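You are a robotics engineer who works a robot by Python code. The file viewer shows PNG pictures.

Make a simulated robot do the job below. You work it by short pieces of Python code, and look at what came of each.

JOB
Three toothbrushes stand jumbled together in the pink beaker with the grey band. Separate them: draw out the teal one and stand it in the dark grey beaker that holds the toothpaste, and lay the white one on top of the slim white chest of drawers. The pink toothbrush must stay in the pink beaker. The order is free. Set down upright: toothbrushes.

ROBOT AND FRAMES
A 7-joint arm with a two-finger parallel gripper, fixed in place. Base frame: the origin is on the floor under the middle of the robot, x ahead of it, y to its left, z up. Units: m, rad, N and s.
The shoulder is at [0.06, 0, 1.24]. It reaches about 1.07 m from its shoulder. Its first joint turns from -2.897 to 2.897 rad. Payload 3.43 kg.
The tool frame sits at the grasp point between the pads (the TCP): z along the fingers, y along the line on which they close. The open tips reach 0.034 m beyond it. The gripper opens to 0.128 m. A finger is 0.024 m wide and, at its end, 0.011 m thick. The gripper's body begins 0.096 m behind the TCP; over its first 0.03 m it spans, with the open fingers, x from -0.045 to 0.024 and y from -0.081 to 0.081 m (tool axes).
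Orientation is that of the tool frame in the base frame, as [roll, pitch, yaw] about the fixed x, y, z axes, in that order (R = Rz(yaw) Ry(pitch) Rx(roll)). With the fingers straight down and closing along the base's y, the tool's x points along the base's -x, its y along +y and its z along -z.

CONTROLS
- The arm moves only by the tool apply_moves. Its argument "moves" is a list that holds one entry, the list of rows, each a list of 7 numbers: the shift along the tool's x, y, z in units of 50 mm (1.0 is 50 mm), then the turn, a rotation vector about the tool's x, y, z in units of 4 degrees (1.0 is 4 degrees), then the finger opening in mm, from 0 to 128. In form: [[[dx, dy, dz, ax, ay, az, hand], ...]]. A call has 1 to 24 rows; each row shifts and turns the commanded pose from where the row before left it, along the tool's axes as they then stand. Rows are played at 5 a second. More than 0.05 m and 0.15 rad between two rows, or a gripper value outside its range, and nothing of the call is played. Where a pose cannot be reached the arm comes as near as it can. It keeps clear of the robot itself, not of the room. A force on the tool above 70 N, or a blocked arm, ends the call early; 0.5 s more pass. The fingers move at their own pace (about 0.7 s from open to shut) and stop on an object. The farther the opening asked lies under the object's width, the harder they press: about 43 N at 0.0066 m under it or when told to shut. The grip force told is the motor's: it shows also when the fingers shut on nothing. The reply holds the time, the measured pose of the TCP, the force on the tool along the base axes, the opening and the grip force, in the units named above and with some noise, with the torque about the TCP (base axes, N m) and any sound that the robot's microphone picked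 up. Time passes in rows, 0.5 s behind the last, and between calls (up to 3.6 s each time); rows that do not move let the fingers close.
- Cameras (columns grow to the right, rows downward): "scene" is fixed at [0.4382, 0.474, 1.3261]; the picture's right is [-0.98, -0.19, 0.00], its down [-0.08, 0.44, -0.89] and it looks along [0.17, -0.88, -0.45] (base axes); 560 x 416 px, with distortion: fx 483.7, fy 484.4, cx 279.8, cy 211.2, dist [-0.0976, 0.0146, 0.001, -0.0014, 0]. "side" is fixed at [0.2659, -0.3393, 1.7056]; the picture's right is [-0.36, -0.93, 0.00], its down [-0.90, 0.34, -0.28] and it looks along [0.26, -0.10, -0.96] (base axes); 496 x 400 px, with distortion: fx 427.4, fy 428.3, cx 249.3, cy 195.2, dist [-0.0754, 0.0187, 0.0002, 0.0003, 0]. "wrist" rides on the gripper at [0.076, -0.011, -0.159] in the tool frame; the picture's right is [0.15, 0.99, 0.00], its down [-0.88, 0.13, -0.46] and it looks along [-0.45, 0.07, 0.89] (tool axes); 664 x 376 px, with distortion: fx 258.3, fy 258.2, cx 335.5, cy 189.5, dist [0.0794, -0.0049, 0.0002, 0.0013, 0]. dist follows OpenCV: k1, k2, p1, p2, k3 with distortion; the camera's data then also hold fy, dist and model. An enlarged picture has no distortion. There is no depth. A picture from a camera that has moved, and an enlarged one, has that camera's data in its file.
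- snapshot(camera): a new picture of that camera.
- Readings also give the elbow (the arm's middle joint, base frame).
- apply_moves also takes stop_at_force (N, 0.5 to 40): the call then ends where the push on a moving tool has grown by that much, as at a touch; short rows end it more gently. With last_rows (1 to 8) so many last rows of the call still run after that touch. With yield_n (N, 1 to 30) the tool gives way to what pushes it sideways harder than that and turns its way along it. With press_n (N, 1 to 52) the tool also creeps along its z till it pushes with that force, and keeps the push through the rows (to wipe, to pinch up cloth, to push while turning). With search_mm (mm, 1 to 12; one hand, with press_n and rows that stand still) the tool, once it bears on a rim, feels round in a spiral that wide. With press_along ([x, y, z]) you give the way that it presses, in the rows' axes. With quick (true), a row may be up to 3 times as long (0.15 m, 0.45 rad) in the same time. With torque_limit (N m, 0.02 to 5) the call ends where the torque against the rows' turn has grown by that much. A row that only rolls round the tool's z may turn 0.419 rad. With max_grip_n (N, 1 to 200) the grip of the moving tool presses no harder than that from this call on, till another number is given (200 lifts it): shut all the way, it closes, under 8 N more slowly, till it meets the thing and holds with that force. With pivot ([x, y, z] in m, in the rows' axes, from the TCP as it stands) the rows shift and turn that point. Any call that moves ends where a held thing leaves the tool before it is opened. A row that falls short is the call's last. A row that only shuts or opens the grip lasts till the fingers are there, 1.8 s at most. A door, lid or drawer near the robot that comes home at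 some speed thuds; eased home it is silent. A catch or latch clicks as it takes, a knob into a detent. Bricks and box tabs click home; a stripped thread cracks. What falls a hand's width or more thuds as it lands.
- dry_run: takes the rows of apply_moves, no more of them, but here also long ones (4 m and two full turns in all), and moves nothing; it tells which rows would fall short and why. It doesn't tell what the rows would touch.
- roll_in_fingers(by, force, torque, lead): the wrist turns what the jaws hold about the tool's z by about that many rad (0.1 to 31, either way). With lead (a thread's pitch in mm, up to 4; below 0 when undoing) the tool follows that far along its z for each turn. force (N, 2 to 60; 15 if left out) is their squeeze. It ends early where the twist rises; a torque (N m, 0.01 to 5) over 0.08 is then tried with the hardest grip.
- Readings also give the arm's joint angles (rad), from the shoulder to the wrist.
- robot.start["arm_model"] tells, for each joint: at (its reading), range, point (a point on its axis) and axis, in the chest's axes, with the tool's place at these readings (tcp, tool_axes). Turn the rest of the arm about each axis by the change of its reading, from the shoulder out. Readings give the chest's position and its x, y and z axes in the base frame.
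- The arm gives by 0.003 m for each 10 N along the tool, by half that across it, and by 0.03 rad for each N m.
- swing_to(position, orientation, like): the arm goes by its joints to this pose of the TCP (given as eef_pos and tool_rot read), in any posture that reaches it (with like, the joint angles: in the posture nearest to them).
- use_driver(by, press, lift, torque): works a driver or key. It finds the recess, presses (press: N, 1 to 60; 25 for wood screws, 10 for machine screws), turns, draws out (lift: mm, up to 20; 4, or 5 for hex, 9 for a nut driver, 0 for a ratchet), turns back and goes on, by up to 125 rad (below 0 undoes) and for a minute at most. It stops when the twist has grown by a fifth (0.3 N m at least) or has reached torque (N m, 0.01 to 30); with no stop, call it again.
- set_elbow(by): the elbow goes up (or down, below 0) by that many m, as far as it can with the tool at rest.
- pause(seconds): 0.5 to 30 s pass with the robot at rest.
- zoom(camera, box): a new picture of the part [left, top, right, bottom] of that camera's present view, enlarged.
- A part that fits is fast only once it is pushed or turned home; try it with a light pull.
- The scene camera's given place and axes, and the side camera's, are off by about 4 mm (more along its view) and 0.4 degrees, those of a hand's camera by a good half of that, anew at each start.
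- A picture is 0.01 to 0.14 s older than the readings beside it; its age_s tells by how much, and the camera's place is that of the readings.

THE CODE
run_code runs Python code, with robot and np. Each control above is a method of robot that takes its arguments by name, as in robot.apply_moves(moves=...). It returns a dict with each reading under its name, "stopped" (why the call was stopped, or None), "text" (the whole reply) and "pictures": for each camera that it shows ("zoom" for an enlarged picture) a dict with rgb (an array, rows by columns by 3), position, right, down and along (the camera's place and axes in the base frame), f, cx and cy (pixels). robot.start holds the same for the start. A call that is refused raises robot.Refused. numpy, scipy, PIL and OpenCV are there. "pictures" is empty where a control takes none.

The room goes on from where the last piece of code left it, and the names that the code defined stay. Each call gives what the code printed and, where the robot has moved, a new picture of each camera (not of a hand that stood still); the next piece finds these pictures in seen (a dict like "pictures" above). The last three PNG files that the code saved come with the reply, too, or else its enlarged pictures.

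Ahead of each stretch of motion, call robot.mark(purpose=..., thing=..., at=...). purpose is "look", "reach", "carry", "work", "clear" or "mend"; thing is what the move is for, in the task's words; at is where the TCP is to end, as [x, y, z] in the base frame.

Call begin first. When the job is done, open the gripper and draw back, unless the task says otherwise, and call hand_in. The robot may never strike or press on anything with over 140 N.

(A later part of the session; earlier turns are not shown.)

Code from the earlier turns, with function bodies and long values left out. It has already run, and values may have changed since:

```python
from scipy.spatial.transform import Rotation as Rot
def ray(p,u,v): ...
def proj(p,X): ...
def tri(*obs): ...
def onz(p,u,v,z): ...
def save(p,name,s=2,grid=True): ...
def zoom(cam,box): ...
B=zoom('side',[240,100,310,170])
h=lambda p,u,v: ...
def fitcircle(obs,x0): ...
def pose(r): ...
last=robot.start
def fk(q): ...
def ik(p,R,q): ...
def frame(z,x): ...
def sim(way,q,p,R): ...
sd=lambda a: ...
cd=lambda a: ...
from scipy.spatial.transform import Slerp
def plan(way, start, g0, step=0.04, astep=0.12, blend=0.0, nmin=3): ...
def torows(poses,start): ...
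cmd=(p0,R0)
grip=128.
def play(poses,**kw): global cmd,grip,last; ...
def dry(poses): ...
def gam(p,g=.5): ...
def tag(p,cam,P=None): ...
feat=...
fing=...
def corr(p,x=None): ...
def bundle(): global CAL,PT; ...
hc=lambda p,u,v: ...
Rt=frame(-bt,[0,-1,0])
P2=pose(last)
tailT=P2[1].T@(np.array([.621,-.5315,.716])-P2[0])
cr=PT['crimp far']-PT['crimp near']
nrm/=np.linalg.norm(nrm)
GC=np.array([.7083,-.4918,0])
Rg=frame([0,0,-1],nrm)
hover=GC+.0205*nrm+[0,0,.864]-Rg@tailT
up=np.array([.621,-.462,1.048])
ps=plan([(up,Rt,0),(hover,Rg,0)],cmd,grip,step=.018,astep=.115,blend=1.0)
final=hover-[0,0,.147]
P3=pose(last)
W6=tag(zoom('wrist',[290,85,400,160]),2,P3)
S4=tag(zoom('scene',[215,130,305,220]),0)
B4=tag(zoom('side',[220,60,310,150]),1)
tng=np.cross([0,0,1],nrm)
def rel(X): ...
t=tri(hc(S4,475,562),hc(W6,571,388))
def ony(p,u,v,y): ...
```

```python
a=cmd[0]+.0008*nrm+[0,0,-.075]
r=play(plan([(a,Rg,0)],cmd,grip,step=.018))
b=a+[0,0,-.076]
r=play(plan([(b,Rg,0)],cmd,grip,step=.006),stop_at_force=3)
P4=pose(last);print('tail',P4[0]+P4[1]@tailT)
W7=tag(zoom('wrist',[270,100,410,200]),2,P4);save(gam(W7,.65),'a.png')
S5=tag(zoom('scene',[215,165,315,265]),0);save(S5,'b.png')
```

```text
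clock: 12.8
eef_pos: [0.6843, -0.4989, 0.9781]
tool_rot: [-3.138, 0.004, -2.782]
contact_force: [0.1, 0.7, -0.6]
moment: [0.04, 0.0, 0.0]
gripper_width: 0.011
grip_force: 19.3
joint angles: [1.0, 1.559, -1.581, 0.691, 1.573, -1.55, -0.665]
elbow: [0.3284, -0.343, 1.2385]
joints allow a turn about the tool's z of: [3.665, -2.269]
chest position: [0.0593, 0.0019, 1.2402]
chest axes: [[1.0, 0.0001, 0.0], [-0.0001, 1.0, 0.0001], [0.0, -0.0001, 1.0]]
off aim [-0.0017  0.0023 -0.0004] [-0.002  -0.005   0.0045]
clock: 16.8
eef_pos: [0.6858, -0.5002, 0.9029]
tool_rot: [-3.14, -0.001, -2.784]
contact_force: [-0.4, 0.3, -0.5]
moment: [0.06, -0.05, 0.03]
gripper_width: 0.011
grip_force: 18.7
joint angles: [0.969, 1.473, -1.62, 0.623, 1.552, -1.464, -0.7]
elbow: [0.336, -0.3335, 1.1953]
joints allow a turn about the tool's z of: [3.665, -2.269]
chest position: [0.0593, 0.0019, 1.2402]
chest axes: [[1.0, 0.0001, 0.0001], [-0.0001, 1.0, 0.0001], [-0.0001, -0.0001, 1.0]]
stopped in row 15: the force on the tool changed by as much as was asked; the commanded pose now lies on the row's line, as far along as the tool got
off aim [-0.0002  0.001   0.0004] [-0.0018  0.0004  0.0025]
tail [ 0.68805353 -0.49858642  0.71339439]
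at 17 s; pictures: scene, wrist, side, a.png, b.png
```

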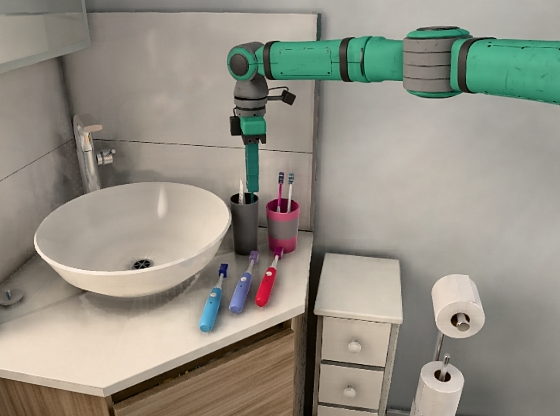

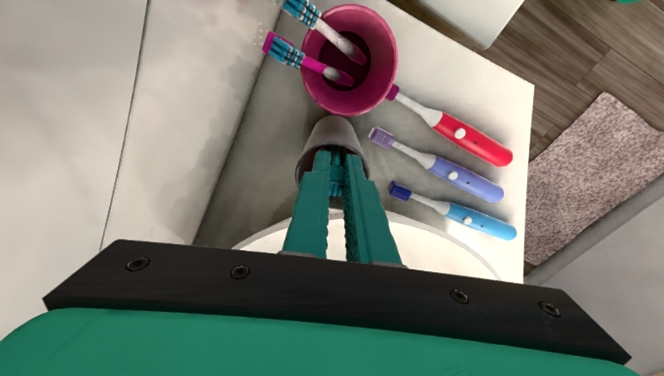

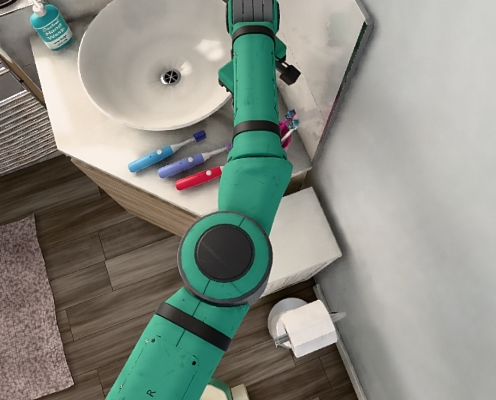

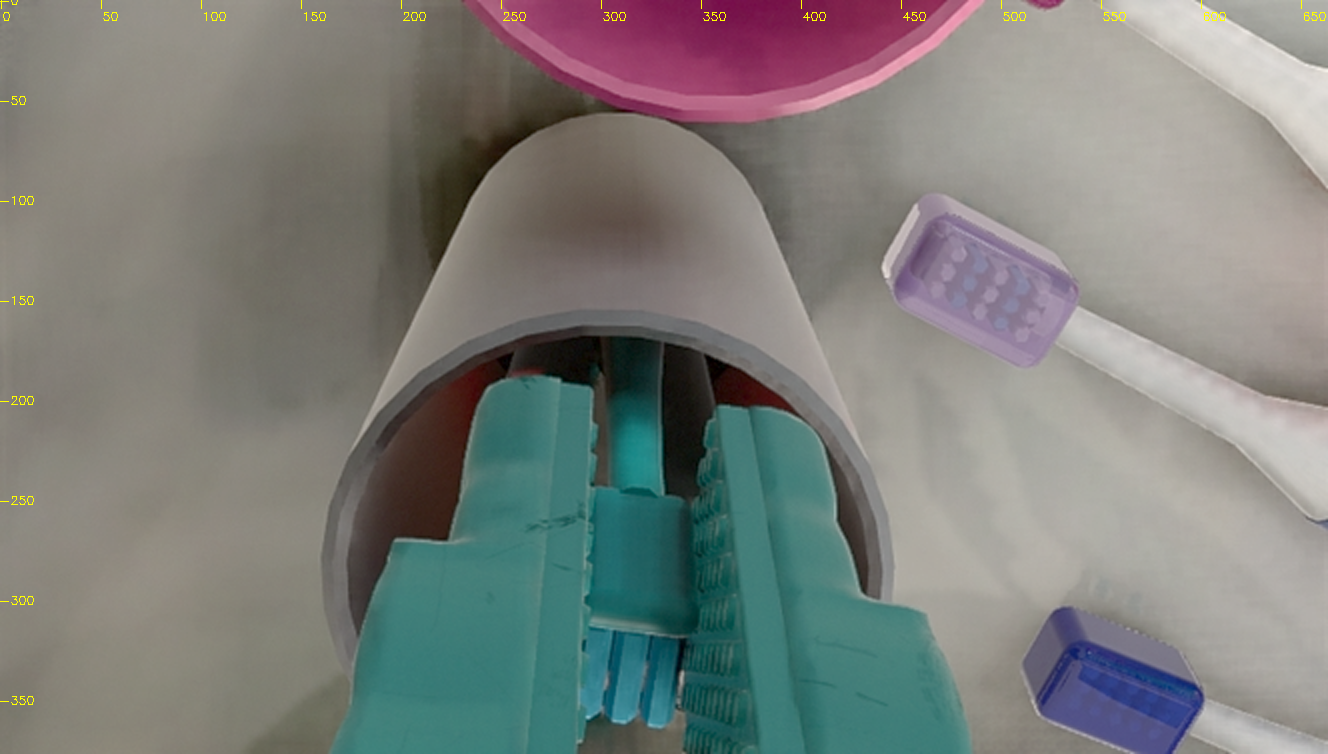

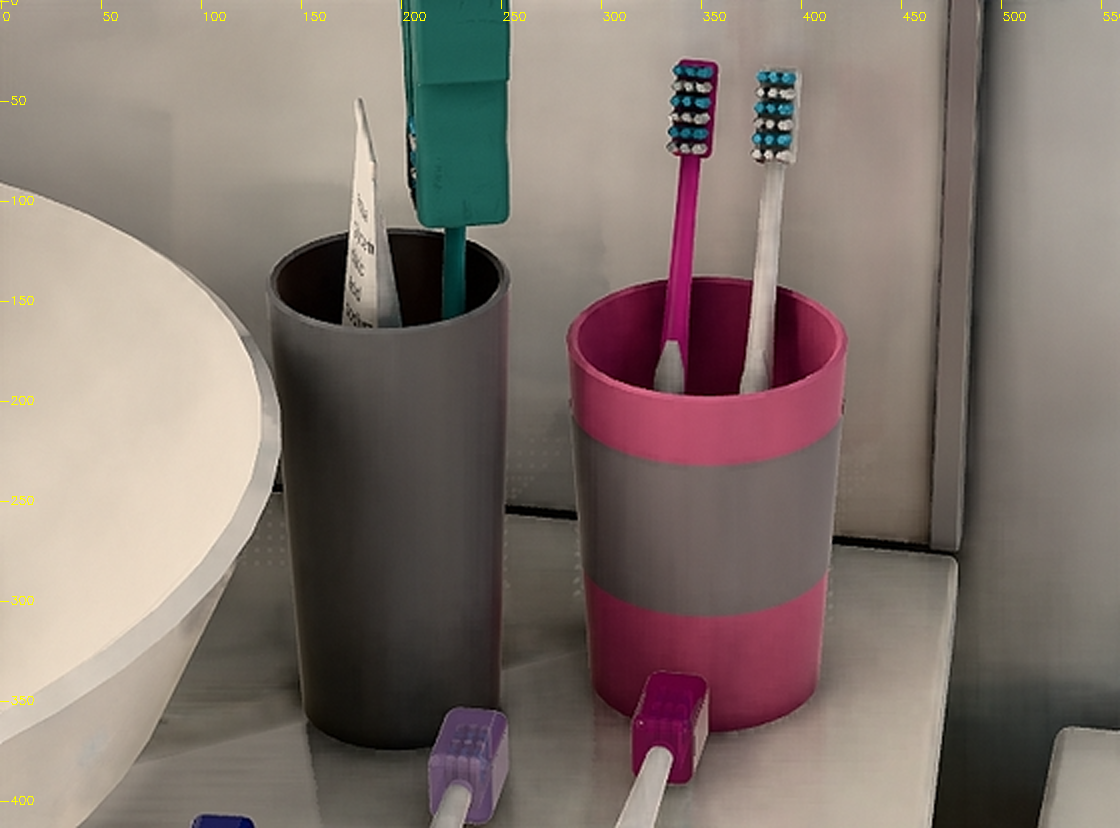

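```python
def box(x,y,z,n=.008):
    g=np.meshgrid(*[np.linspace(a,b,max(2,int((b-a)/n)+1)) for a,b in (x,y,z)]);return np.stack([k.ravel() for k in g],1)
def hand(g):
    g=g/2000;L=[box((-.024,.024),(-.075,.075),(-.15,-.096)),box((-.045,-.02),(-.04,.04),(-.15,-.10)),box((.04,.11),(-.033,.011),(-.2,-.148)),box((-.045,.045),(-.05,.05),(-.30,-.15))]
    for s in(1,-1):
        L+=[box((-.012,.012),(g,g+.011),(-.005,.034),.003)*[1,s,1],box((-.012,.012),(g,g+.018),(-.096,-.005),.005)*[1,s,1]]
    return np.concatenate(L)
def dseg(X,a,b):
    a=np.array(a);b=np.array(b);t=np.clip((X-a)@(b-a)/((b-a)@(b-a)),0,1);return np.linalg.norm(X-a-t[:,None]*(b-a),axis=1).min()
def dcyl(X,c,r,z): return np.hypot(np.maximum(np.hypot(X[:,0]-c[0],X[:,1]-c[1])-r,0),np.maximum(X[:,2]-z,0)).min()
def check(ps):
    for p,R,g in ps:
        X=p+hand(max(g,6))@R.T
        print(p.round(3),'wall %.3f grey+ %.3f pinkcup %.3f basin %.3f white %.3f pink %.3f minz %.3f'%(X[:,1].min()+.607,dcyl(X,GC,.038,.9),dcyl(X,[.6207,-.5243],.04,.8225),dcyl(X,[.912,-.36],.207,.845),dseg(X,PT['white top'],[.6076,-.505,.718]),dseg(X,PT['pink top'],[.6326,-.506,.718]),X[:,2].min()))
bw=PT['white top']-[.6076,-.505,.718];bw/=np.linalg.norm(bw)
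Rw=frame([0,-cd(20),-sd(20)],[0,0,1]);Gw=PT['white top']-.045*bw
gw=Gw-.0285*Rw[:,2];prew=gw-.035*Rw[:,2];print(Gw,gw,prew)
lift=cmd[0]+[0,0,.05]
check(plan([(np.array([.610,-.462,.895]),Rw,14),(prew,Rw,14)],(lift,Rg),30,step=.03,blend=1.))
robot.mark(purpose='clear',thing='teal toothbrush',at=lift.tolist())
r=play([(cmd[0],cmd[1],28)]+plan([(lift,Rg,30)],cmd,28,step=.018))
S6=tag(zoom('scene',[215,165,315,265]),0);save(S6,'b.png')
P5=pose(last);W8=tag(zoom('wrist',[270,100,410,200]),2,P5);save(gam(W8,.65),'a.png')
```

```text
[ 0.60863193 -0.55776843  0.84356736] [ 0.60863193 -0.53098719  0.85331494] [ 0.60863193 -0.49809795  0.86528564]
[ 0.683 -0.499  0.951] wall 0.033 grey+ 0.016 pinkcup 0.096 basin 0.085 white 0.092 pink 0.074 minz 0.916
[ 0.679 -0.497  0.948] wall 0.042 grey+ 0.011 pinkcup 0.092 basin 0.085 white 0.089 pink 0.071 minz 0.911
[ 0.673 -0.494  0.943] wall 0.055 grey+ 0.006 pinkcup 0.087 basin 0.087 white 0.085 pink 0.068 minz 0.905
[ 0.668 -0.491  0.939] wall 0.068 grey+ 0.005 pinkcup 0.081 basin 0.089 white 0.082 pink 0.066 minz 0.900
[ 0.663 -0.488  0.935] wall 0.082 grey+ 0.002 pinkcup 0.075 basin 0.090 white 0.079 pink 0.064 minz 0.896
[ 0.657 -0.486  0.931] wall 0.084 grey+ 0.000 pinkcup 0.070 basin 0.091 white 0.076 pink 0.063 minz 0.892
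[ 0.652 -0.483  0.927] wall 0.086 grey+ 0.002 pinkcup 0.066 basin 0.092 white 0.074 pink 0.062 minz 0.888
[ 0.646 -0.48   0.923] wall 0.088 grey+ 0.005 pinkcup 0.062 basin 0.093 white 0.073 pink 0.062 minz 0.885
[ 0.641 -0.478  0.919] wall 0.090 grey+ 0.009 pinkcup 0.059 basin 0.095 white 0.072 pink 0.063 minz 0.882
[ 0.636 -0.475  0.915] wall 0.093 grey+ 0.014 pinkcup 0.057 basin 0.094 white 0.071 pink 0.064 minz 0.879
[ 0.63  -0.472  0.91 ] wall 0.096 grey+ 0.017 pinkcup 0.055 basin 0.093 white 0.071 pink 0.065 minz 0.877
[ 0.625 -0.469  0.906] wall 0.099 grey+ 0.023 pinkcup 0.053 basin 0.084 white 0.072 pink 0.067 minz 0.876
[ 0.619 -0.467  0.902] wall 0.102 grey+ 0.030 pinkcup 0.051 basin 0.074 white 0.072 pink 0.069 minz 0.874
[ 0.615 -0.468  0.896] wall 0.102 grey+ 0.035 pinkcup 0.048 basin 0.067 white 0.070 pink 0.068 minz 0.871
[ 0.611 -0.475  0.886] wall 0.095 grey+ 0.036 pinkcup 0.040 basin 0.055 white 0.058 pink 0.057 minz 0.863
[ 0.609 -0.489  0.873] wall 0.082 grey+ 0.036 pinkcup 0.028 basin 0.044 white 0.040 pink 0.040 minz 0.850
[ 0.609 -0.498  0.865] wall 0.073 grey+ 0.037 pinkcup 0.020 basin 0.039 white 0.030 pink 0.029 minz 0.842
clock: 18.9
eef_pos: [0.6882, -0.5008, 0.951]
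tool_rot: [-3.138, -0.001, -2.784]
contact_force: [-0.8, 0.2, -0.6]
moment: [0.03, -0.01, -0.01]
gripper_width: 0.0312
grip_force: 0.1
joint angles: [0.979, 1.525, -1.581, 0.651, 1.548, -1.527, -0.684]
elbow: [0.3364, -0.3373, 1.2225]
joints allow a turn about the tool's z of: [3.665, -2.269]
chest position: [0.0593, 0.0019, 1.2402]
chest axes: [[1.0, 0.0001, 0.0001], [-0.0001, 1.0, 0.0001], [-0.0001, -0.0001, 1.0]]
off aim [ 0.0024 -0.0006 -0.0019] [-0.0037 -0.0003  0.0025]
at 19 s; pictures: scene, wrist, side, b.png, a.png
```

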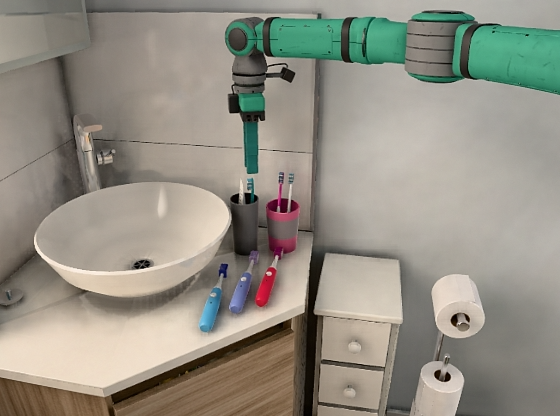

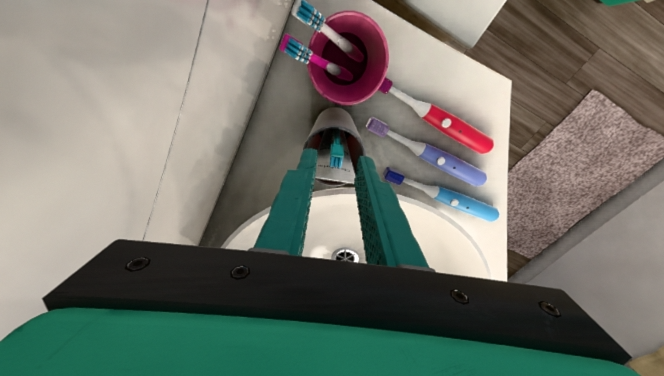

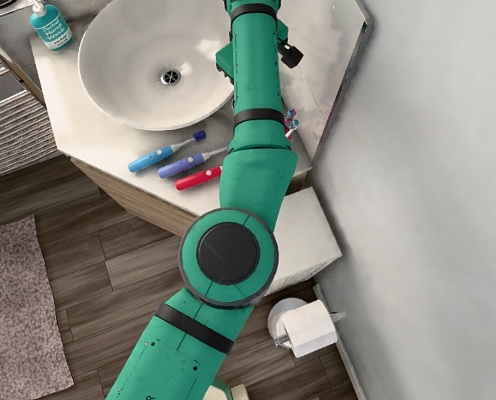

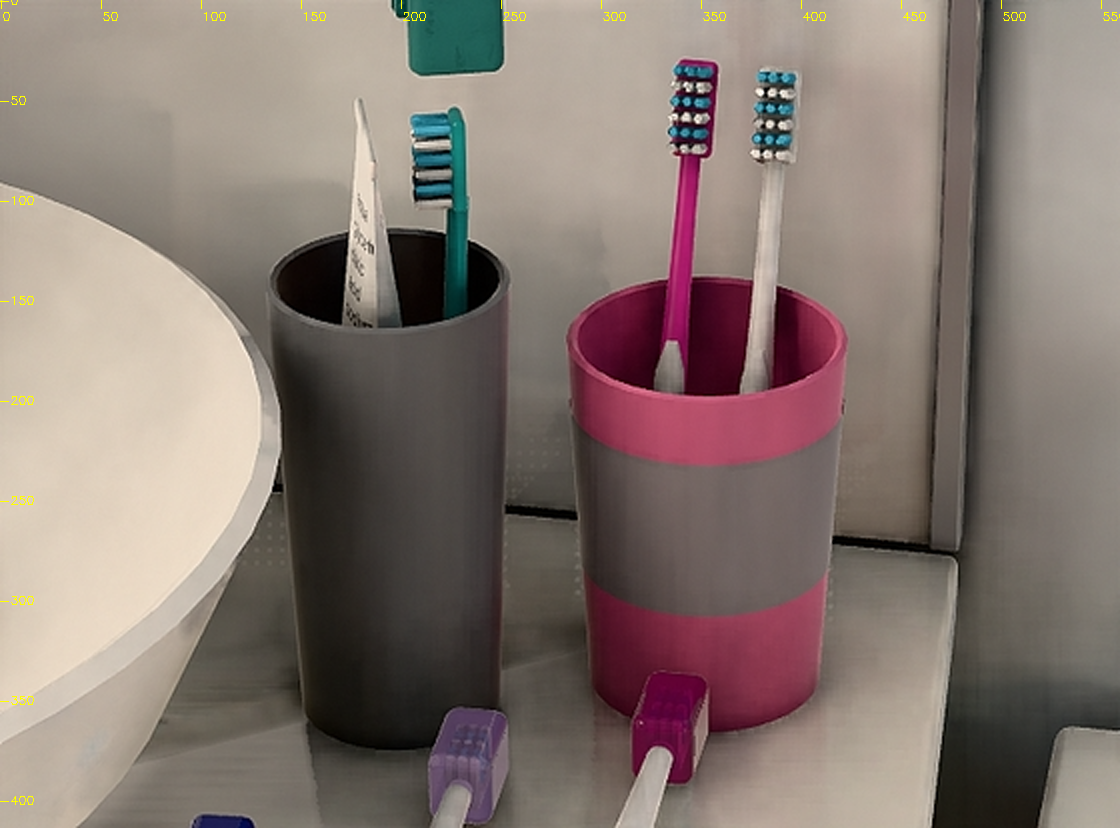

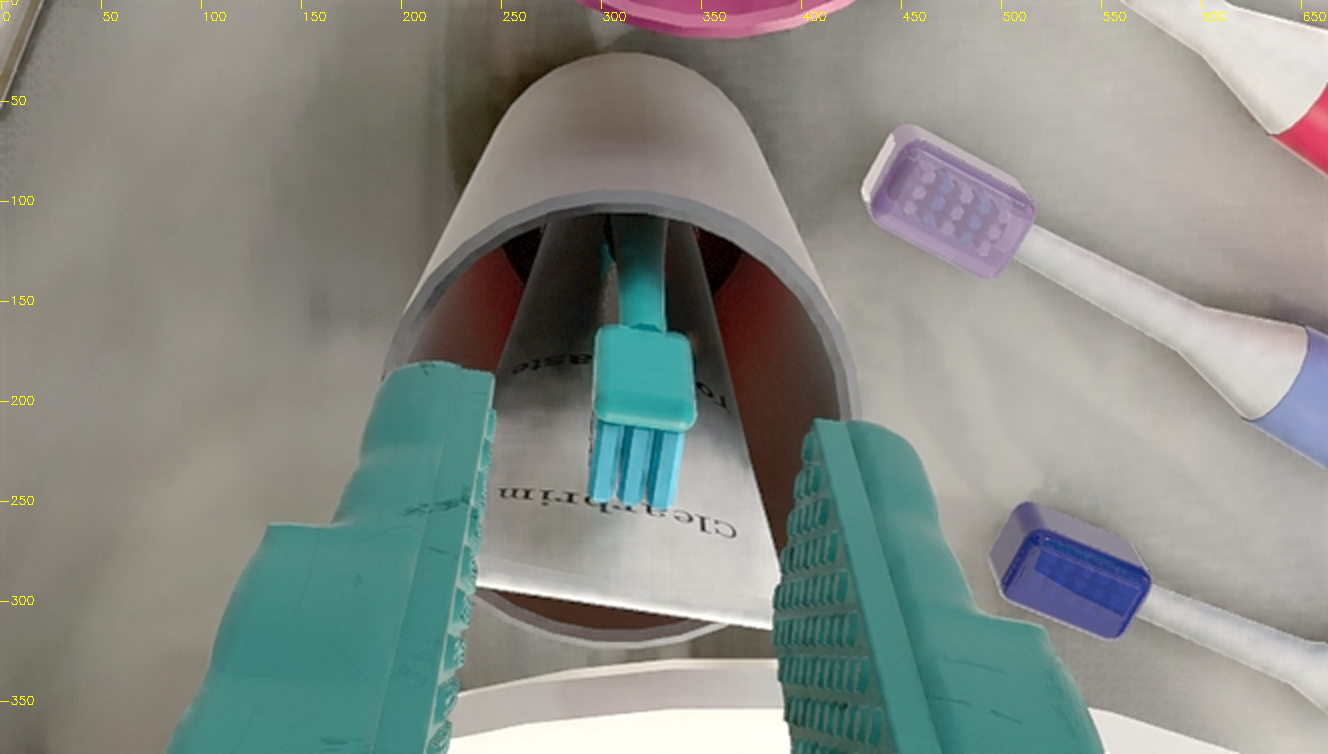

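```python
ps=plan([(np.array([.610,-.468,.925]),Rw,13),(prew,Rw,13)],cmd,grip,step=.022,blend=1.3)
check(ps);dry(ps)
robot.mark(purpose='reach',thing='white toothbrush',at=gw.tolist())
r=play(ps)
P6=pose(last);W9=tag(zoom('wrist',[285,100,395,180]),2,P6);save(W9,'a.png')
B5=tag(zoom('side',[240,100,310,170]),1);save(B5,'b.png')
```

```text
[ 0.683 -0.499  0.952] wall 0.033 grey+ 0.017 pinkcup 0.097 basin 0.086 white 0.092 pink 0.075 minz 0.917
[ 0.679 -0.497  0.95 ] wall 0.042 grey+ 0.014 pinkcup 0.095 basin 0.088 white 0.089 pink 0.072 minz 0.914
[ 0.674 -0.495  0.948] wall 0.053 grey+ 0.011 pinkcup 0.092 basin 0.090 white 0.086 pink 0.070 minz 0.911
[ 0.668 -0.493  0.947] wall 0.065 grey+ 0.010 pinkcup 0.088 basin 0.094 white 0.084 pink 0.068 minz 0.908
[ 0.663 -0.491  0.945] wall 0.079 grey+ 0.011 pinkcup 0.084 basin 0.097 white 0.081 pink 0.067 minz 0.905
[ 0.658 -0.488  0.943] wall 0.082 grey+ 0.010 pinkcup 0.081 basin 0.099 white 0.079 pink 0.066 minz 0.903
[ 0.653 -0.486  0.941] wall 0.083 grey+ 0.011 pinkcup 0.079 basin 0.101 white 0.078 pink 0.066 minz 0.902
[ 0.647 -0.484  0.939] wall 0.084 grey+ 0.012 pinkcup 0.078 basin 0.103 white 0.077 pink 0.067 minz 0.901
[ 0.642 -0.482  0.937] wall 0.086 grey+ 0.015 pinkcup 0.077 basin 0.106 white 0.076 pink 0.067 minz 0.900
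[ 0.637 -0.479  0.935] wall 0.088 grey+ 0.019 pinkcup 0.077 basin 0.108 white 0.076 pink 0.069 minz 0.899
[ 0.632 -0.477  0.933] wall 0.091 grey+ 0.023 pinkcup 0.077 basin 0.110 white 0.076 pink 0.070 minz 0.899
[ 0.627 -0.475  0.931] wall 0.093 grey+ 0.027 pinkcup 0.077 basin 0.110 white 0.077 pink 0.072 minz 0.900
[ 0.621 -0.473  0.929] wall 0.096 grey+ 0.032 pinkcup 0.077 basin 0.101 white 0.077 pink 0.074 minz 0.900
[ 0.617 -0.472  0.925] wall 0.097 grey+ 0.036 pinkcup 0.076 basin 0.092 white 0.077 pink 0.074 minz 0.898
[ 0.613 -0.474  0.917] wall 0.097 grey+ 0.038 pinkcup 0.071 basin 0.083 white 0.072 pink 0.071 minz 0.894
[ 0.611 -0.479  0.905] wall 0.092 grey+ 0.038 pinkcup 0.060 basin 0.073 white 0.062 pink 0.062 minz 0.882
[ 0.609 -0.486  0.889] wall 0.085 grey+ 0.037 pinkcup 0.044 basin 0.059 white 0.049 pink 0.049 minz 0.866
[ 0.609 -0.494  0.874] wall 0.077 grey+ 0.037 pinkcup 0.028 basin 0.046 white 0.036 pink 0.036 minz 0.851
[ 0.609 -0.498  0.865] wall 0.073 grey+ 0.037 pinkcup 0.020 basin 0.039 white 0.030 pink 0.029 minz 0.842
19 every row is in reach
clock: 23.9
eef_pos: [0.6074, -0.4982, 0.8649]
tool_rot: [-3.14, -1.215, -1.57]
contact_force: [0.4, -1.6, 0.7]
moment: [0.0, 0.02, -0.06]
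gripper_width: 0.0141
grip_force: 0.0
joint angles: [0.997, 1.536, -2.276, 1.433, 0.611, -1.639, -0.771]
elbow: [0.3199, -0.3469, 1.2017]
joints allow a turn about the tool's z of: [4.712, -2.269]
chest position: [0.0594, 0.0019, 1.2402]
chest axes: [[1.0, -0.0006, 0.0], [0.0006, 1.0, 0.0001], [0.0, -0.0001, 1.0]]
off aim [-0.0012 -0.0001 -0.0004] [ 0.0067 -0.0005  0.0023]
at 24 s; pictures: scene, wrist, side, a.png, b.png
```

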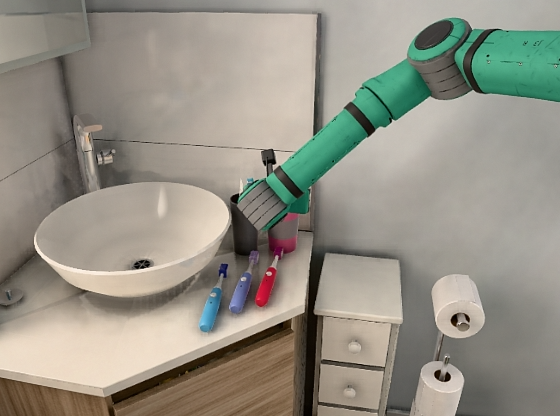

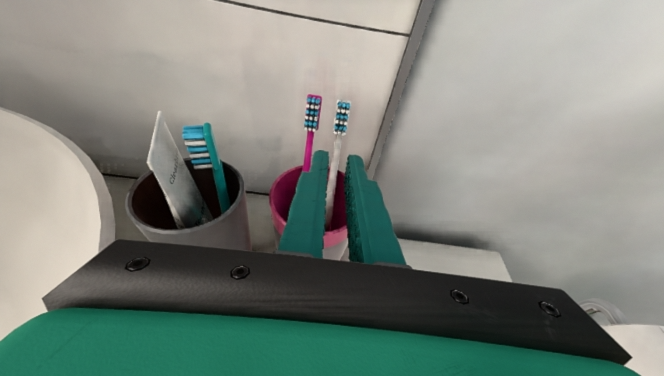

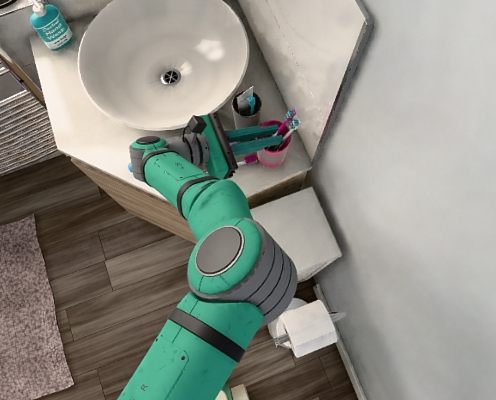

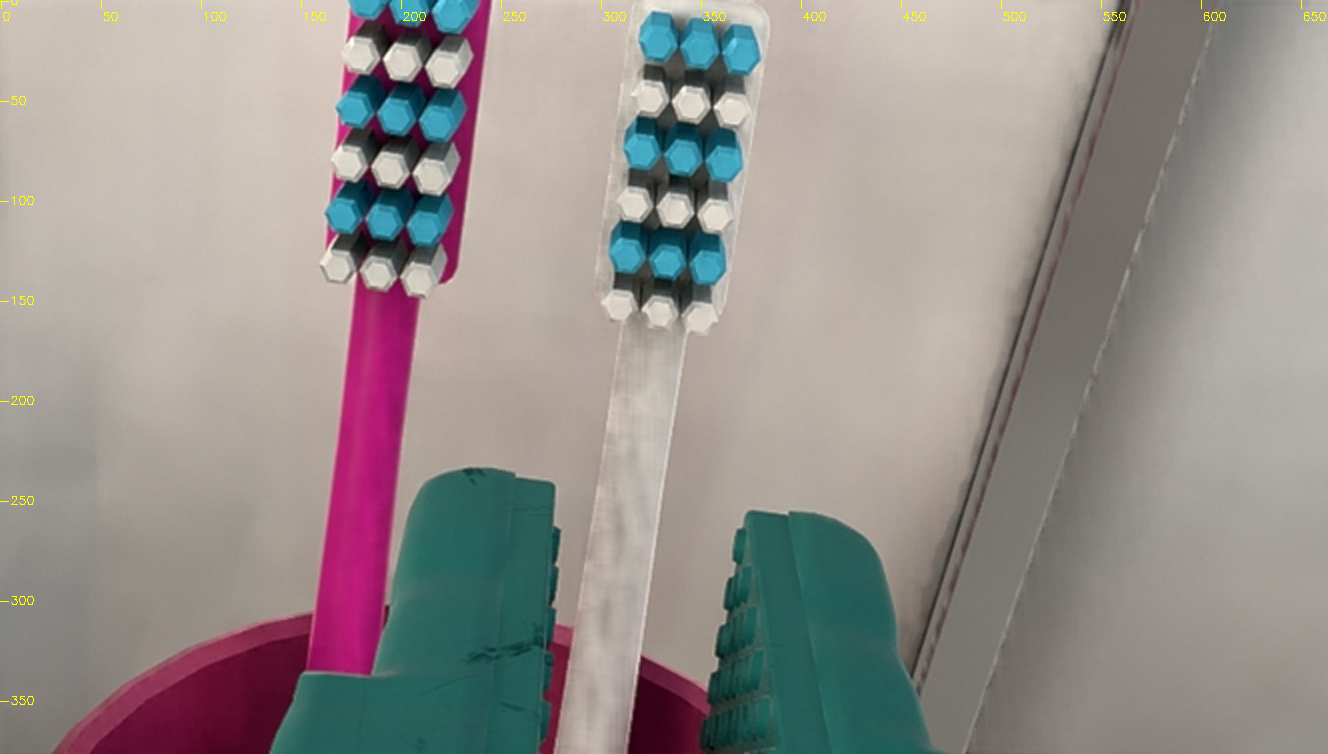

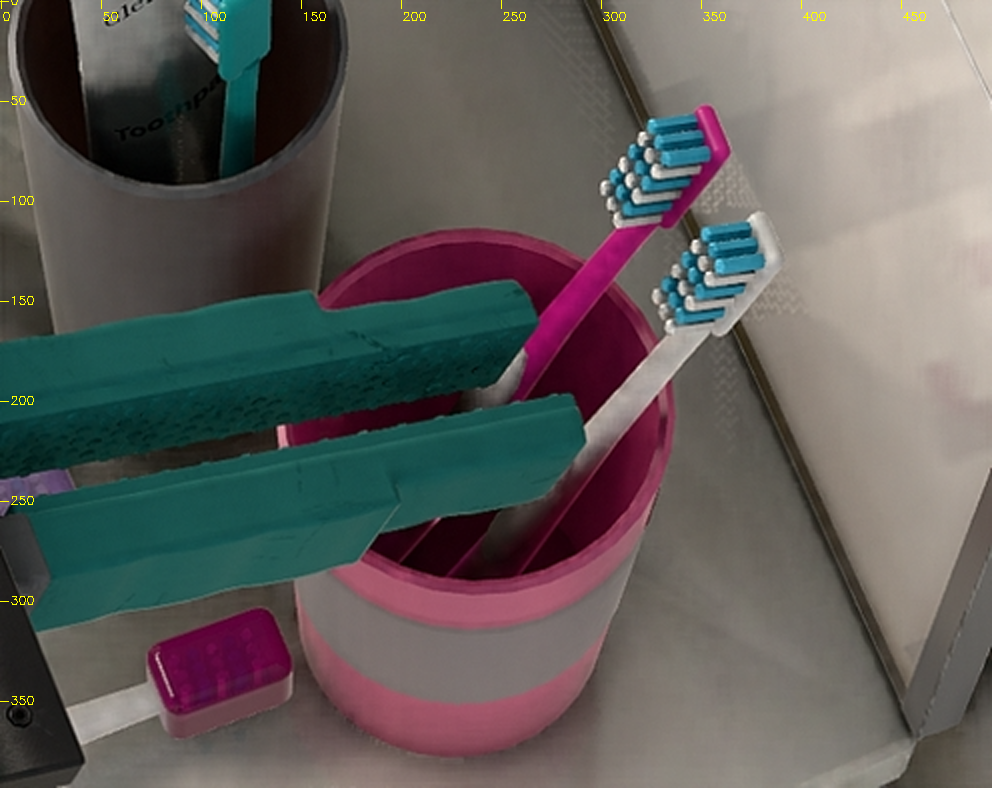

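```python
feat['white tt'].append(h(W9,699,47));feat['white tb'].append(h(W9,659,314))
fing+=[(h(W9,555,483),P6,.0141,1,-1),(h(W9,746,511),P6,.0141,1,1),(h(B5,538,324),P6,.0141,1,-1),(h(B5,573,394),P6,.0141,1,1)]
bundle()
bw=PT['white tt']-PT['white tb'];bw/=np.linalg.norm(bw);print('head dir',bw)
# neck axis from two viewing planes
def plane(p,a,b):
    o,d1=ray(*hc(p,*a));_,d2=ray(*hc(p,*b));n=np.cross(d1,d2);n/=np.linalg.norm(n);return n,n@o
n1,c1=plane(W9,(652,340),(591,750));n2,c2=plane(B,(682,343),(578,462))
ax=np.cross(n1,n2);ax*=np.sign(ax[2])/np.linalg.norm(ax)
N=np.linalg.solve([n1,n2,ax],[c1,c2,ax@PT['white top']-.045]);print('axis',ax,'neck',N,'in tool',P6[1].T@(N-P6[0]))
print('pink neck',onz(*hc(W9,372,450),N[2]))
```

```text
cost 21.264000256660452 max 2.6216055273090495
[[-0.0005  0.0028 -0.0012  0.0013  0.0027 -0.0002]
 [ 0.0004  0.0032 -0.0006  0.0025 -0.0015  0.0038]
 [-0.0006  0.0002  0.0026  0.0003 -0.0001  0.0025]] [ 0.001  -0.0008 -0.0002]
teal top [ 0.6201 -0.4766  0.8902]
pink top [ 0.6324 -0.5744  0.8861]
white top [ 0.6086 -0.5749  0.8854]
pink tt [ 0.6321 -0.5631  0.8877]
white tt [ 0.6089 -0.5639  0.8873]
pink tb [ 0.632  -0.5554  0.867 ]
white tb [ 0.6088 -0.5559  0.8667]
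white grip [ 0.6085 -0.5402  0.8123]
pink grip [ 0.6324 -0.5402  0.8144]
crimp far [ 0.7157 -0.5122  0.8936]
crimp near [ 0.7002 -0.4705  0.8934]
counter corner [ 0.5564 -0.6084  0.7113]
chest a [ 0.5206 -0.6015  0.6569]
chest b [ 0.3315 -0.6018  0.6582]
chest c [ 0.3307 -0.3651  0.6601]
chest d [ 0.5194 -0.3643  0.6585]
head dir [ 0.00524552 -0.36362009  0.93153256]
axis [ 0.00207132 -0.4041621   0.91468503] neck [ 0.60879377 -0.55930578  0.84310509] in tool [ 0.0008559  -0.00124179  0.06487374]
pink neck [ 0.6333 -0.5614  0.8431]
at 24 s; pictures: none, as the robot has not moved
```

```python
Gw=np.array([.6087,-.5586,.8434]);gw=Gw-.028*Rw[:,2]
robot.mark(purpose='reach',thing='white toothbrush',at=gw.tolist())
ps=plan([(gw,Rw,13)],cmd,grip,step=.008)+[(gw,Rw,0)]
r=play(ps,max_grip_n=28)
P7=pose(last);W10=tag(zoom('wrist',[285,100,395,190]),2,P7);save(W10,'a.png')
B6=tag(zoom('side',[240,100,310,170]),1);save(B6,'b.png')
```

```text
clock: 27.5
eef_pos: [0.6112, -0.532, 0.8526]
tool_rot: [-3.136, -1.22, -1.575]
contact_force: [0.0, -0.4, 0.4]
moment: [-0.01, -0.06, 0.01]
gripper_width: 0.0053
grip_force: 26.4
joint angles: [1.03, 1.48, -2.241, 1.339, 0.534, -1.587, -0.836]
elbow: [0.3098, -0.3517, 1.1731]
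joints allow a turn about the tool's z of: [4.712, -2.269]
chest position: [0.0598, 0.002, 1.2402]
chest axes: [[1.0, -0.0001, 0.0001], [0.0001, 1.0, 0.0001], [-0.0001, -0.0001, 1.0]]
off aim [ 0.0025  0.0003 -0.0004] [ 0.0017 -0.0019  0.0011]
at 27 s; pictures: scene, wrist, side, a.png, b.png
```

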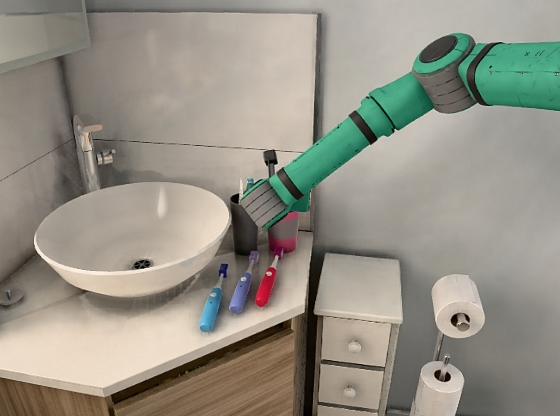

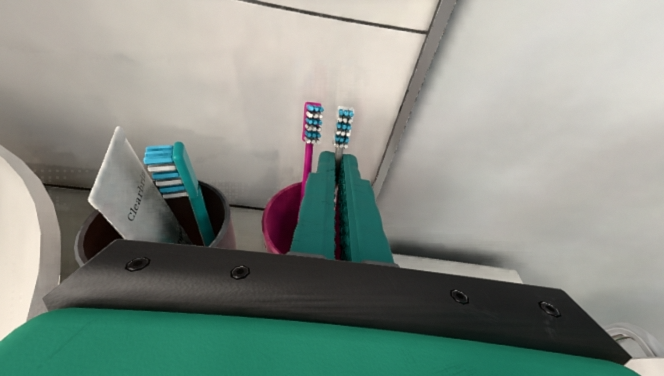

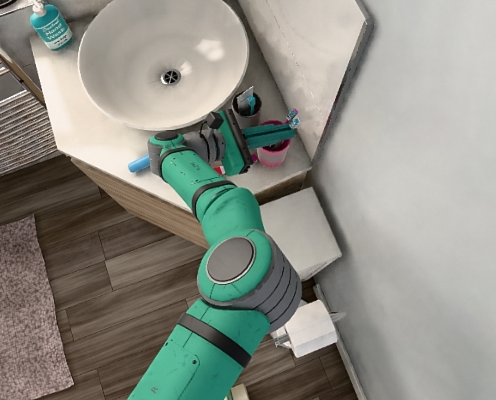

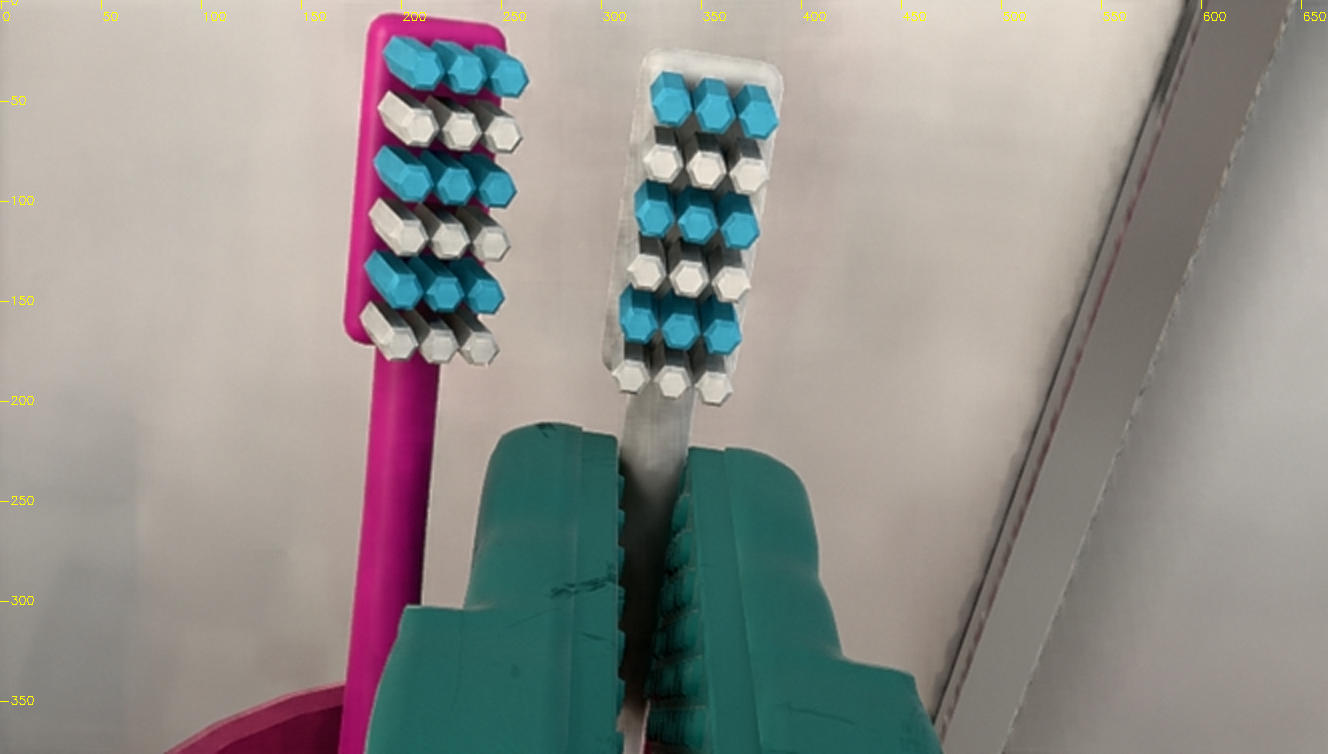

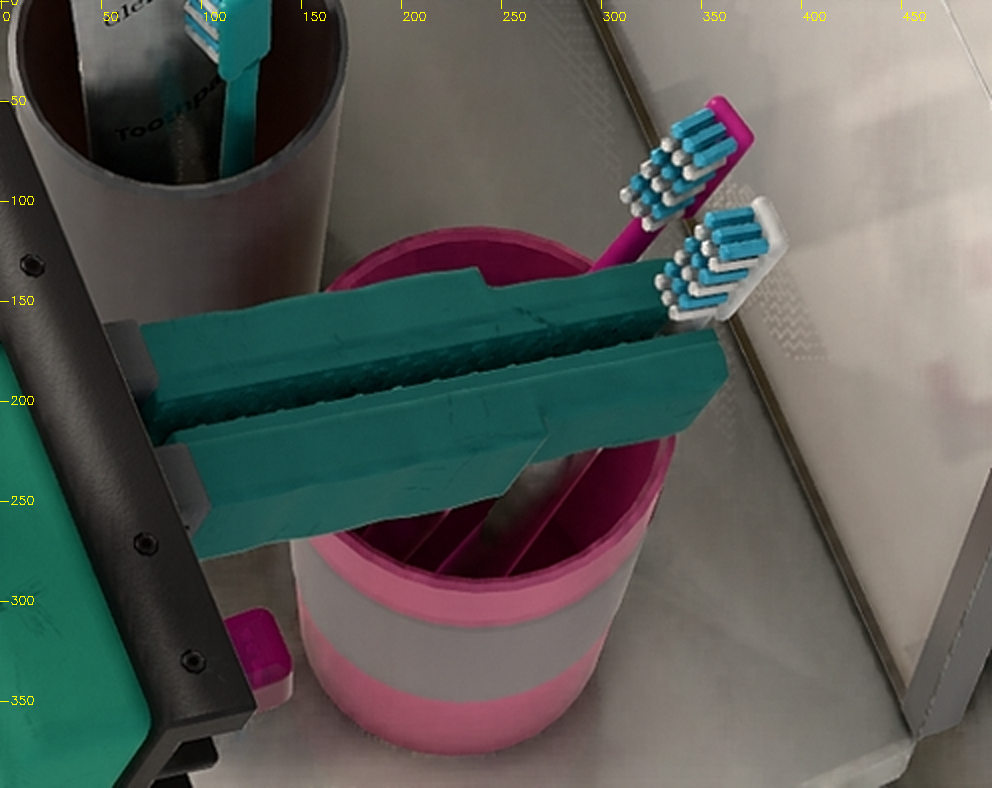

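```python
pt=tri(hc(W10,438,35),hc(B6,731,120));ptt=tri(hc(W10,467,75),hc(B6,687,147));ptb=tri(hc(W10,440,347),hc(B6,637,210));print(pt,ptt,ptb)
wt=tri(hc(W10,714,72),hc(B6,772,222));wtt=tri(hc(W10,715,113),hc(B6,717,235));wtb=tri(hc(W10,673,384),hc(B6,667,298));print(wt,wtt,wtb)
def bframe(t,tt,tb):
    a=tt-tb;a/=np.linalg.norm(a);n=tt-t;n-=a*(n@a);n/=np.linalg.norm(n);return np.stack([a,n,np.cross(a,n)],1)
Fp0=bframe(PT['pink top'],PT['pink tt'],PT['pink tb']);Fp=bframe(pt[0],ptt[0],ptb[0])
print('pink turn',np.degrees(Rot.from_matrix(Fp@Fp0.T).as_rotvec()))
Fw=bframe(wt[0],wtt[0],wtb[0]);print('white in tool',(P7[1].T@Fw).round(3),P7[1].T@(wt[0]-P7[0]))
```

```text
(array([ 0.6341, -0.5786,  0.8826]), [0.0004, 0.0004]) (array([ 0.6307, -0.5678,  0.8855]), [0.0002, 0.0002]) (array([ 0.6306, -0.5594,  0.8652]), [0.0004, 0.0004])
(array([ 0.611 , -0.5772,  0.8839]), [0.0006, 0.0006]) (array([ 0.6111, -0.5657,  0.8868]), [0.0004, 0.0004]) (array([ 0.611 , -0.5575,  0.8662]), [0.0004, 0.0004])
pink turn [ 2.01099016 -5.68113986 14.49678948]
white in tool [[ 1.     0.028  0.006]
 [-0.006 -0.011  1.   ]
 [ 0.028 -1.    -0.011]] [0.04492675 0.00018723 0.03169104]
at 27 s; pictures: none, as the robot has not moved
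```

```python
tailW=np.array([-.136,.001,.0258]);topW=np.array([.045,0,.0317]);gT=np.array([0,0,.028])
R1=Rot.from_euler('xy',[-1.5,-1.5],degrees=True).as_matrix()@Rw
u=np.array([sd(42),-cd(42),0]);Rl=frame(u*cd(89)+[0,0,-sd(89)],u)
Rm=Slerp([0,1],Rot.from_matrix([R1,Rl]))(.55).as_matrix()
at=lambda G,R:(np.array(G)-R@gT,R,0)
lay=np.array([.456,-.491,.6925])
ps1=plan([at([.6055,-.5586,.856],R1),at([.6055,-.555,.975],R1)],cmd,0,step=.02)
way=[at([.6055,-.5586,.856],R1),at([.6055,-.555,.98],R1),at([.495,-.505,.90],Rm),(lay+[0,0,.022],Rl,0)]
first=[at([.6068,-.5586,.848],Slerp([0,1],Rot.from_matrix([Rw,R1]))(.55).as_matrix()),at([.6055,-.5586,.858],R1),at([.6055,-.558,.873],R1),at([.6055,-.5575,.894],R1),at([.6055,-.557,.92],R1),at([.6055,-.556,.948],R1),at([.603,-.555,.972],R1)]
rest=plan([at([.505,-.510,.935],Rm),at([.458,-.491,.79],Rl),(lay+[0,0,.022],Rl,0)],first[-1][:2],0,step=.03,astep=.115,blend=1.2)
ps=first+rest
check(ps)
for p,R,g in ps: print('tail',(p+R@tailW).round(3),'head',(p+R@topW).round(3))
dry(ps)
```

```text
[ 0.607 -0.532  0.857] wall 0.039 grey+ 0.015 pinkcup 0.012 basin 0.041 white 0.002 pink 0.012 minz 0.834
[ 0.605 -0.532  0.867] wall 0.039 grey+ 0.020 pinkcup 0.022 basin 0.048 white 0.001 pink 0.013 minz 0.844
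[ 0.605 -0.531  0.882] wall 0.040 grey+ 0.024 pinkcup 0.037 basin 0.059 white 0.004 pink 0.013 minz 0.859
[ 0.605 -0.531  0.903] wall 0.040 grey+ 0.031 pinkcup 0.058 basin 0.077 white 0.013 pink 0.017 minz 0.880
[ 0.605 -0.53   0.929] wall 0.041 grey+ 0.048 pinkcup 0.084 basin 0.099 white 0.027 pink 0.029 minz 0.906
[ 0.605 -0.529  0.957] wall 0.042 grey+ 0.068 pinkcup 0.112 basin 0.122 white 0.052 pink 0.053 minz 0.934
[ 0.603 -0.528  0.981] wall 0.043 grey+ 0.088 pinkcup 0.136 basin 0.143 white 0.076 pink 0.077 minz 0.958
[ 0.596 -0.526  0.979] wall 0.044 grey+ 0.090 pinkcup 0.134 basin 0.149 white 0.074 pink 0.076 minz 0.956
[ 0.584 -0.522  0.977] wall 0.048 grey+ 0.096 pinkcup 0.129 basin 0.161 white 0.072 pink 0.078 minz 0.951
[ 0.57  -0.518  0.974] wall 0.052 grey+ 0.104 pinkcup 0.123 basin 0.171 white 0.074 pink 0.083 minz 0.945
[ 0.556 -0.513  0.97 ] wall 0.057 grey+ 0.112 pinkcup 0.118 basin 0.183 white 0.079 pink 0.092 minz 0.940
[ 0.542 -0.508  0.967] wall 0.063 grey+ 0.122 pinkcup 0.115 basin 0.195 white 0.088 pink 0.103 minz 0.935
[ 0.528 -0.504  0.963] wall 0.068 grey+ 0.133 pinkcup 0.114 basin 0.208 white 0.096 pink 0.111 minz 0.929
[ 0.514 -0.5    0.957] wall 0.073 grey+ 0.142 pinkcup 0.113 basin 0.218 white 0.102 pink 0.120 minz 0.921
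[ 0.503 -0.497  0.945] wall 0.078 grey+ 0.149 pinkcup 0.110 basin 0.223 white 0.108 pink 0.127 minz 0.909
[ 0.493 -0.495  0.928] wall 0.082 grey+ 0.156 pinkcup 0.103 basin 0.225 white 0.113 pink 0.133 minz 0.891
[ 0.485 -0.494  0.906] wall 0.072 grey+ 0.160 pinkcup 0.093 basin 0.223 white 0.117 pink 0.138 minz 0.869
[ 0.478 -0.493  0.882] wall 0.059 grey+ 0.152 pinkcup 0.088 basin 0.214 white 0.122 pink 0.144 minz 0.845
[ 0.471 -0.492  0.858] wall 0.047 grey+ 0.147 pinkcup 0.092 basin 0.207 white 0.126 pink 0.149 minz 0.822
[ 0.464 -0.491  0.833] wall 0.036 grey+ 0.143 pinkcup 0.099 basin 0.201 white 0.120 pink 0.132 minz 0.798
[ 0.46  -0.491  0.807] wall 0.029 grey+ 0.137 pinkcup 0.102 basin 0.195 white 0.092 pink 0.107 minz 0.773
[ 0.458 -0.491  0.78 ] wall 0.029 grey+ 0.130 pinkcup 0.091 basin 0.191 white 0.075 pink 0.093 minz 0.745
[ 0.457 -0.491  0.751] wall 0.029 grey+ 0.127 pinkcup 0.079 basin 0.190 white 0.063 pink 0.085 minz 0.717
[ 0.456 -0.491  0.727] wall 0.029 grey+ 0.128 pinkcup 0.064 basin 0.190 white 0.060 pink 0.082 minz 0.693
[ 0.456 -0.491  0.714] wall 0.029 grey+ 0.128 pinkcup 0.053 basin 0.190 white 0.058 pink 0.082 minz 0.680
tail [ 0.608 -0.512  0.72 ] head [ 0.606 -0.577  0.889]
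tail [ 0.608 -0.513  0.73 ] head [ 0.604 -0.576  0.899]
tail [ 0.608 -0.513  0.745] head [ 0.604 -0.576  0.914]
tail [ 0.608 -0.512  0.766] head [ 0.604 -0.575  0.935]
tail [ 0.608 -0.512  0.792] head [ 0.604 -0.575  0.961]
tail [ 0.608 -0.511  0.82 ] head [ 0.604 -0.574  0.989]
tail [ 0.605 -0.51   0.844] head [ 0.602 -0.573  1.013]
tail [ 0.596 -0.502  0.843] head [ 0.597 -0.572  1.01 ]
tail [ 0.579 -0.488  0.843] head [ 0.588 -0.57   1.004]
tail [ 0.558 -0.472  0.844] head [ 0.577 -0.567  0.996]
tail [ 0.536 -0.456  0.846] head [ 0.566 -0.564  0.988]
tail [ 0.514 -0.442  0.849] head [ 0.555 -0.56   0.98 ]
tail [ 0.493 -0.429  0.852] head [ 0.544 -0.556  0.971]
tail [ 0.472 -0.417  0.855] head [ 0.534 -0.551  0.959]
tail [ 0.452 -0.408  0.852] head [ 0.525 -0.547  0.942]
tail [ 0.435 -0.4    0.845] head [ 0.517 -0.543  0.919]
tail [ 0.419 -0.395  0.834] head [ 0.511 -0.54   0.892]
tail [ 0.404 -0.392  0.822] head [ 0.505 -0.536  0.863]
tail [ 0.39  -0.39   0.809] head [ 0.5   -0.532  0.834]
tail [ 0.377 -0.39   0.797] head [ 0.494 -0.528  0.805]
tail [ 0.369 -0.391  0.779] head [ 0.49  -0.525  0.776]
tail [ 0.366 -0.391  0.751] head [ 0.488 -0.525  0.749]
tail [ 0.365 -0.391  0.723] head [ 0.487 -0.525  0.721]
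tail [ 0.365 -0.391  0.699] head [ 0.487 -0.525  0.696]
tail [ 0.365 -0.391  0.686] head [ 0.486 -0.525  0.684]
Traceback (most recent call last):
  File "code23", line 15, in <module>
    dry(ps)
    ~~~^^^^
  File "code8", line 34, in dry
    def dry(poses): print(len(poses),robot.dry_run(moves=[torows(poses,cmd)])['text'])
                                     ~~~~~~~~~~~~~^^^^^^^^^^^^^^^^^^^^^^^^^^^
Refused: the rows must be a list of 1 to 24 entries
at 27 s; pictures: none, as the robot has not moved
```

```python
rest=plan([at([.505,-.510,.94],Rm),at([.458,-.491,.79],Rl),(lay+[0,0,.02],Rl,0)],first[-1][:2],0,step=.033,astep=.12,blend=1.2)
ps=first+rest
t=robot.dry_run(moves=[torows(ps,cmd)])['text'];print(len(ps),t)
if 'every row is in reach' in t:
    robot.mark(purpose='carry',thing='white toothbrush',at=lay.tolist())
    r=play(ps)
    P8=pose(last);W11=tag(zoom('wrist',[285,100,395,190]),2,P8);save(W11,'a.png')
    S7=tag(zoom('scene',[305,225,415,335]),0);save(S7,'b.png')
    B7=tag(zoom('side',[210,100,360,310]),1);save(B7,'c.png')
```

```text
24 every row is in reach
clock: 32.8
eef_pos: [0.4551, -0.4922, 0.7104]
tool_rot: [3.138, -0.02, -0.838]
contact_force: [-0.5, 0.0, -0.3]
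moment: [-0.04, 0.01, 0.03]
gripper_width: 0.0053
grip_force: 27.0
joint angles: [1.499, 1.435, -2.093, 1.381, 1.504, -1.023, -2.363]
elbow: [0.1257, -0.4241, 1.1601]
joints allow a turn about the tool's z of: [5.411, -0.524]
chest position: [0.0593, 0.002, 1.2402]
chest axes: [[1.0, 0.0001, 0.0001], [-0.0001, 1.0, 0.0001], [-0.0001, -0.0001, 1.0]]
off aim [-0.0009 -0.0012 -0.0021] [-0.0043  0.001  -0.0003]
at 33 s; pictures: scene, wrist, side, a.png, b.png, c.png
```

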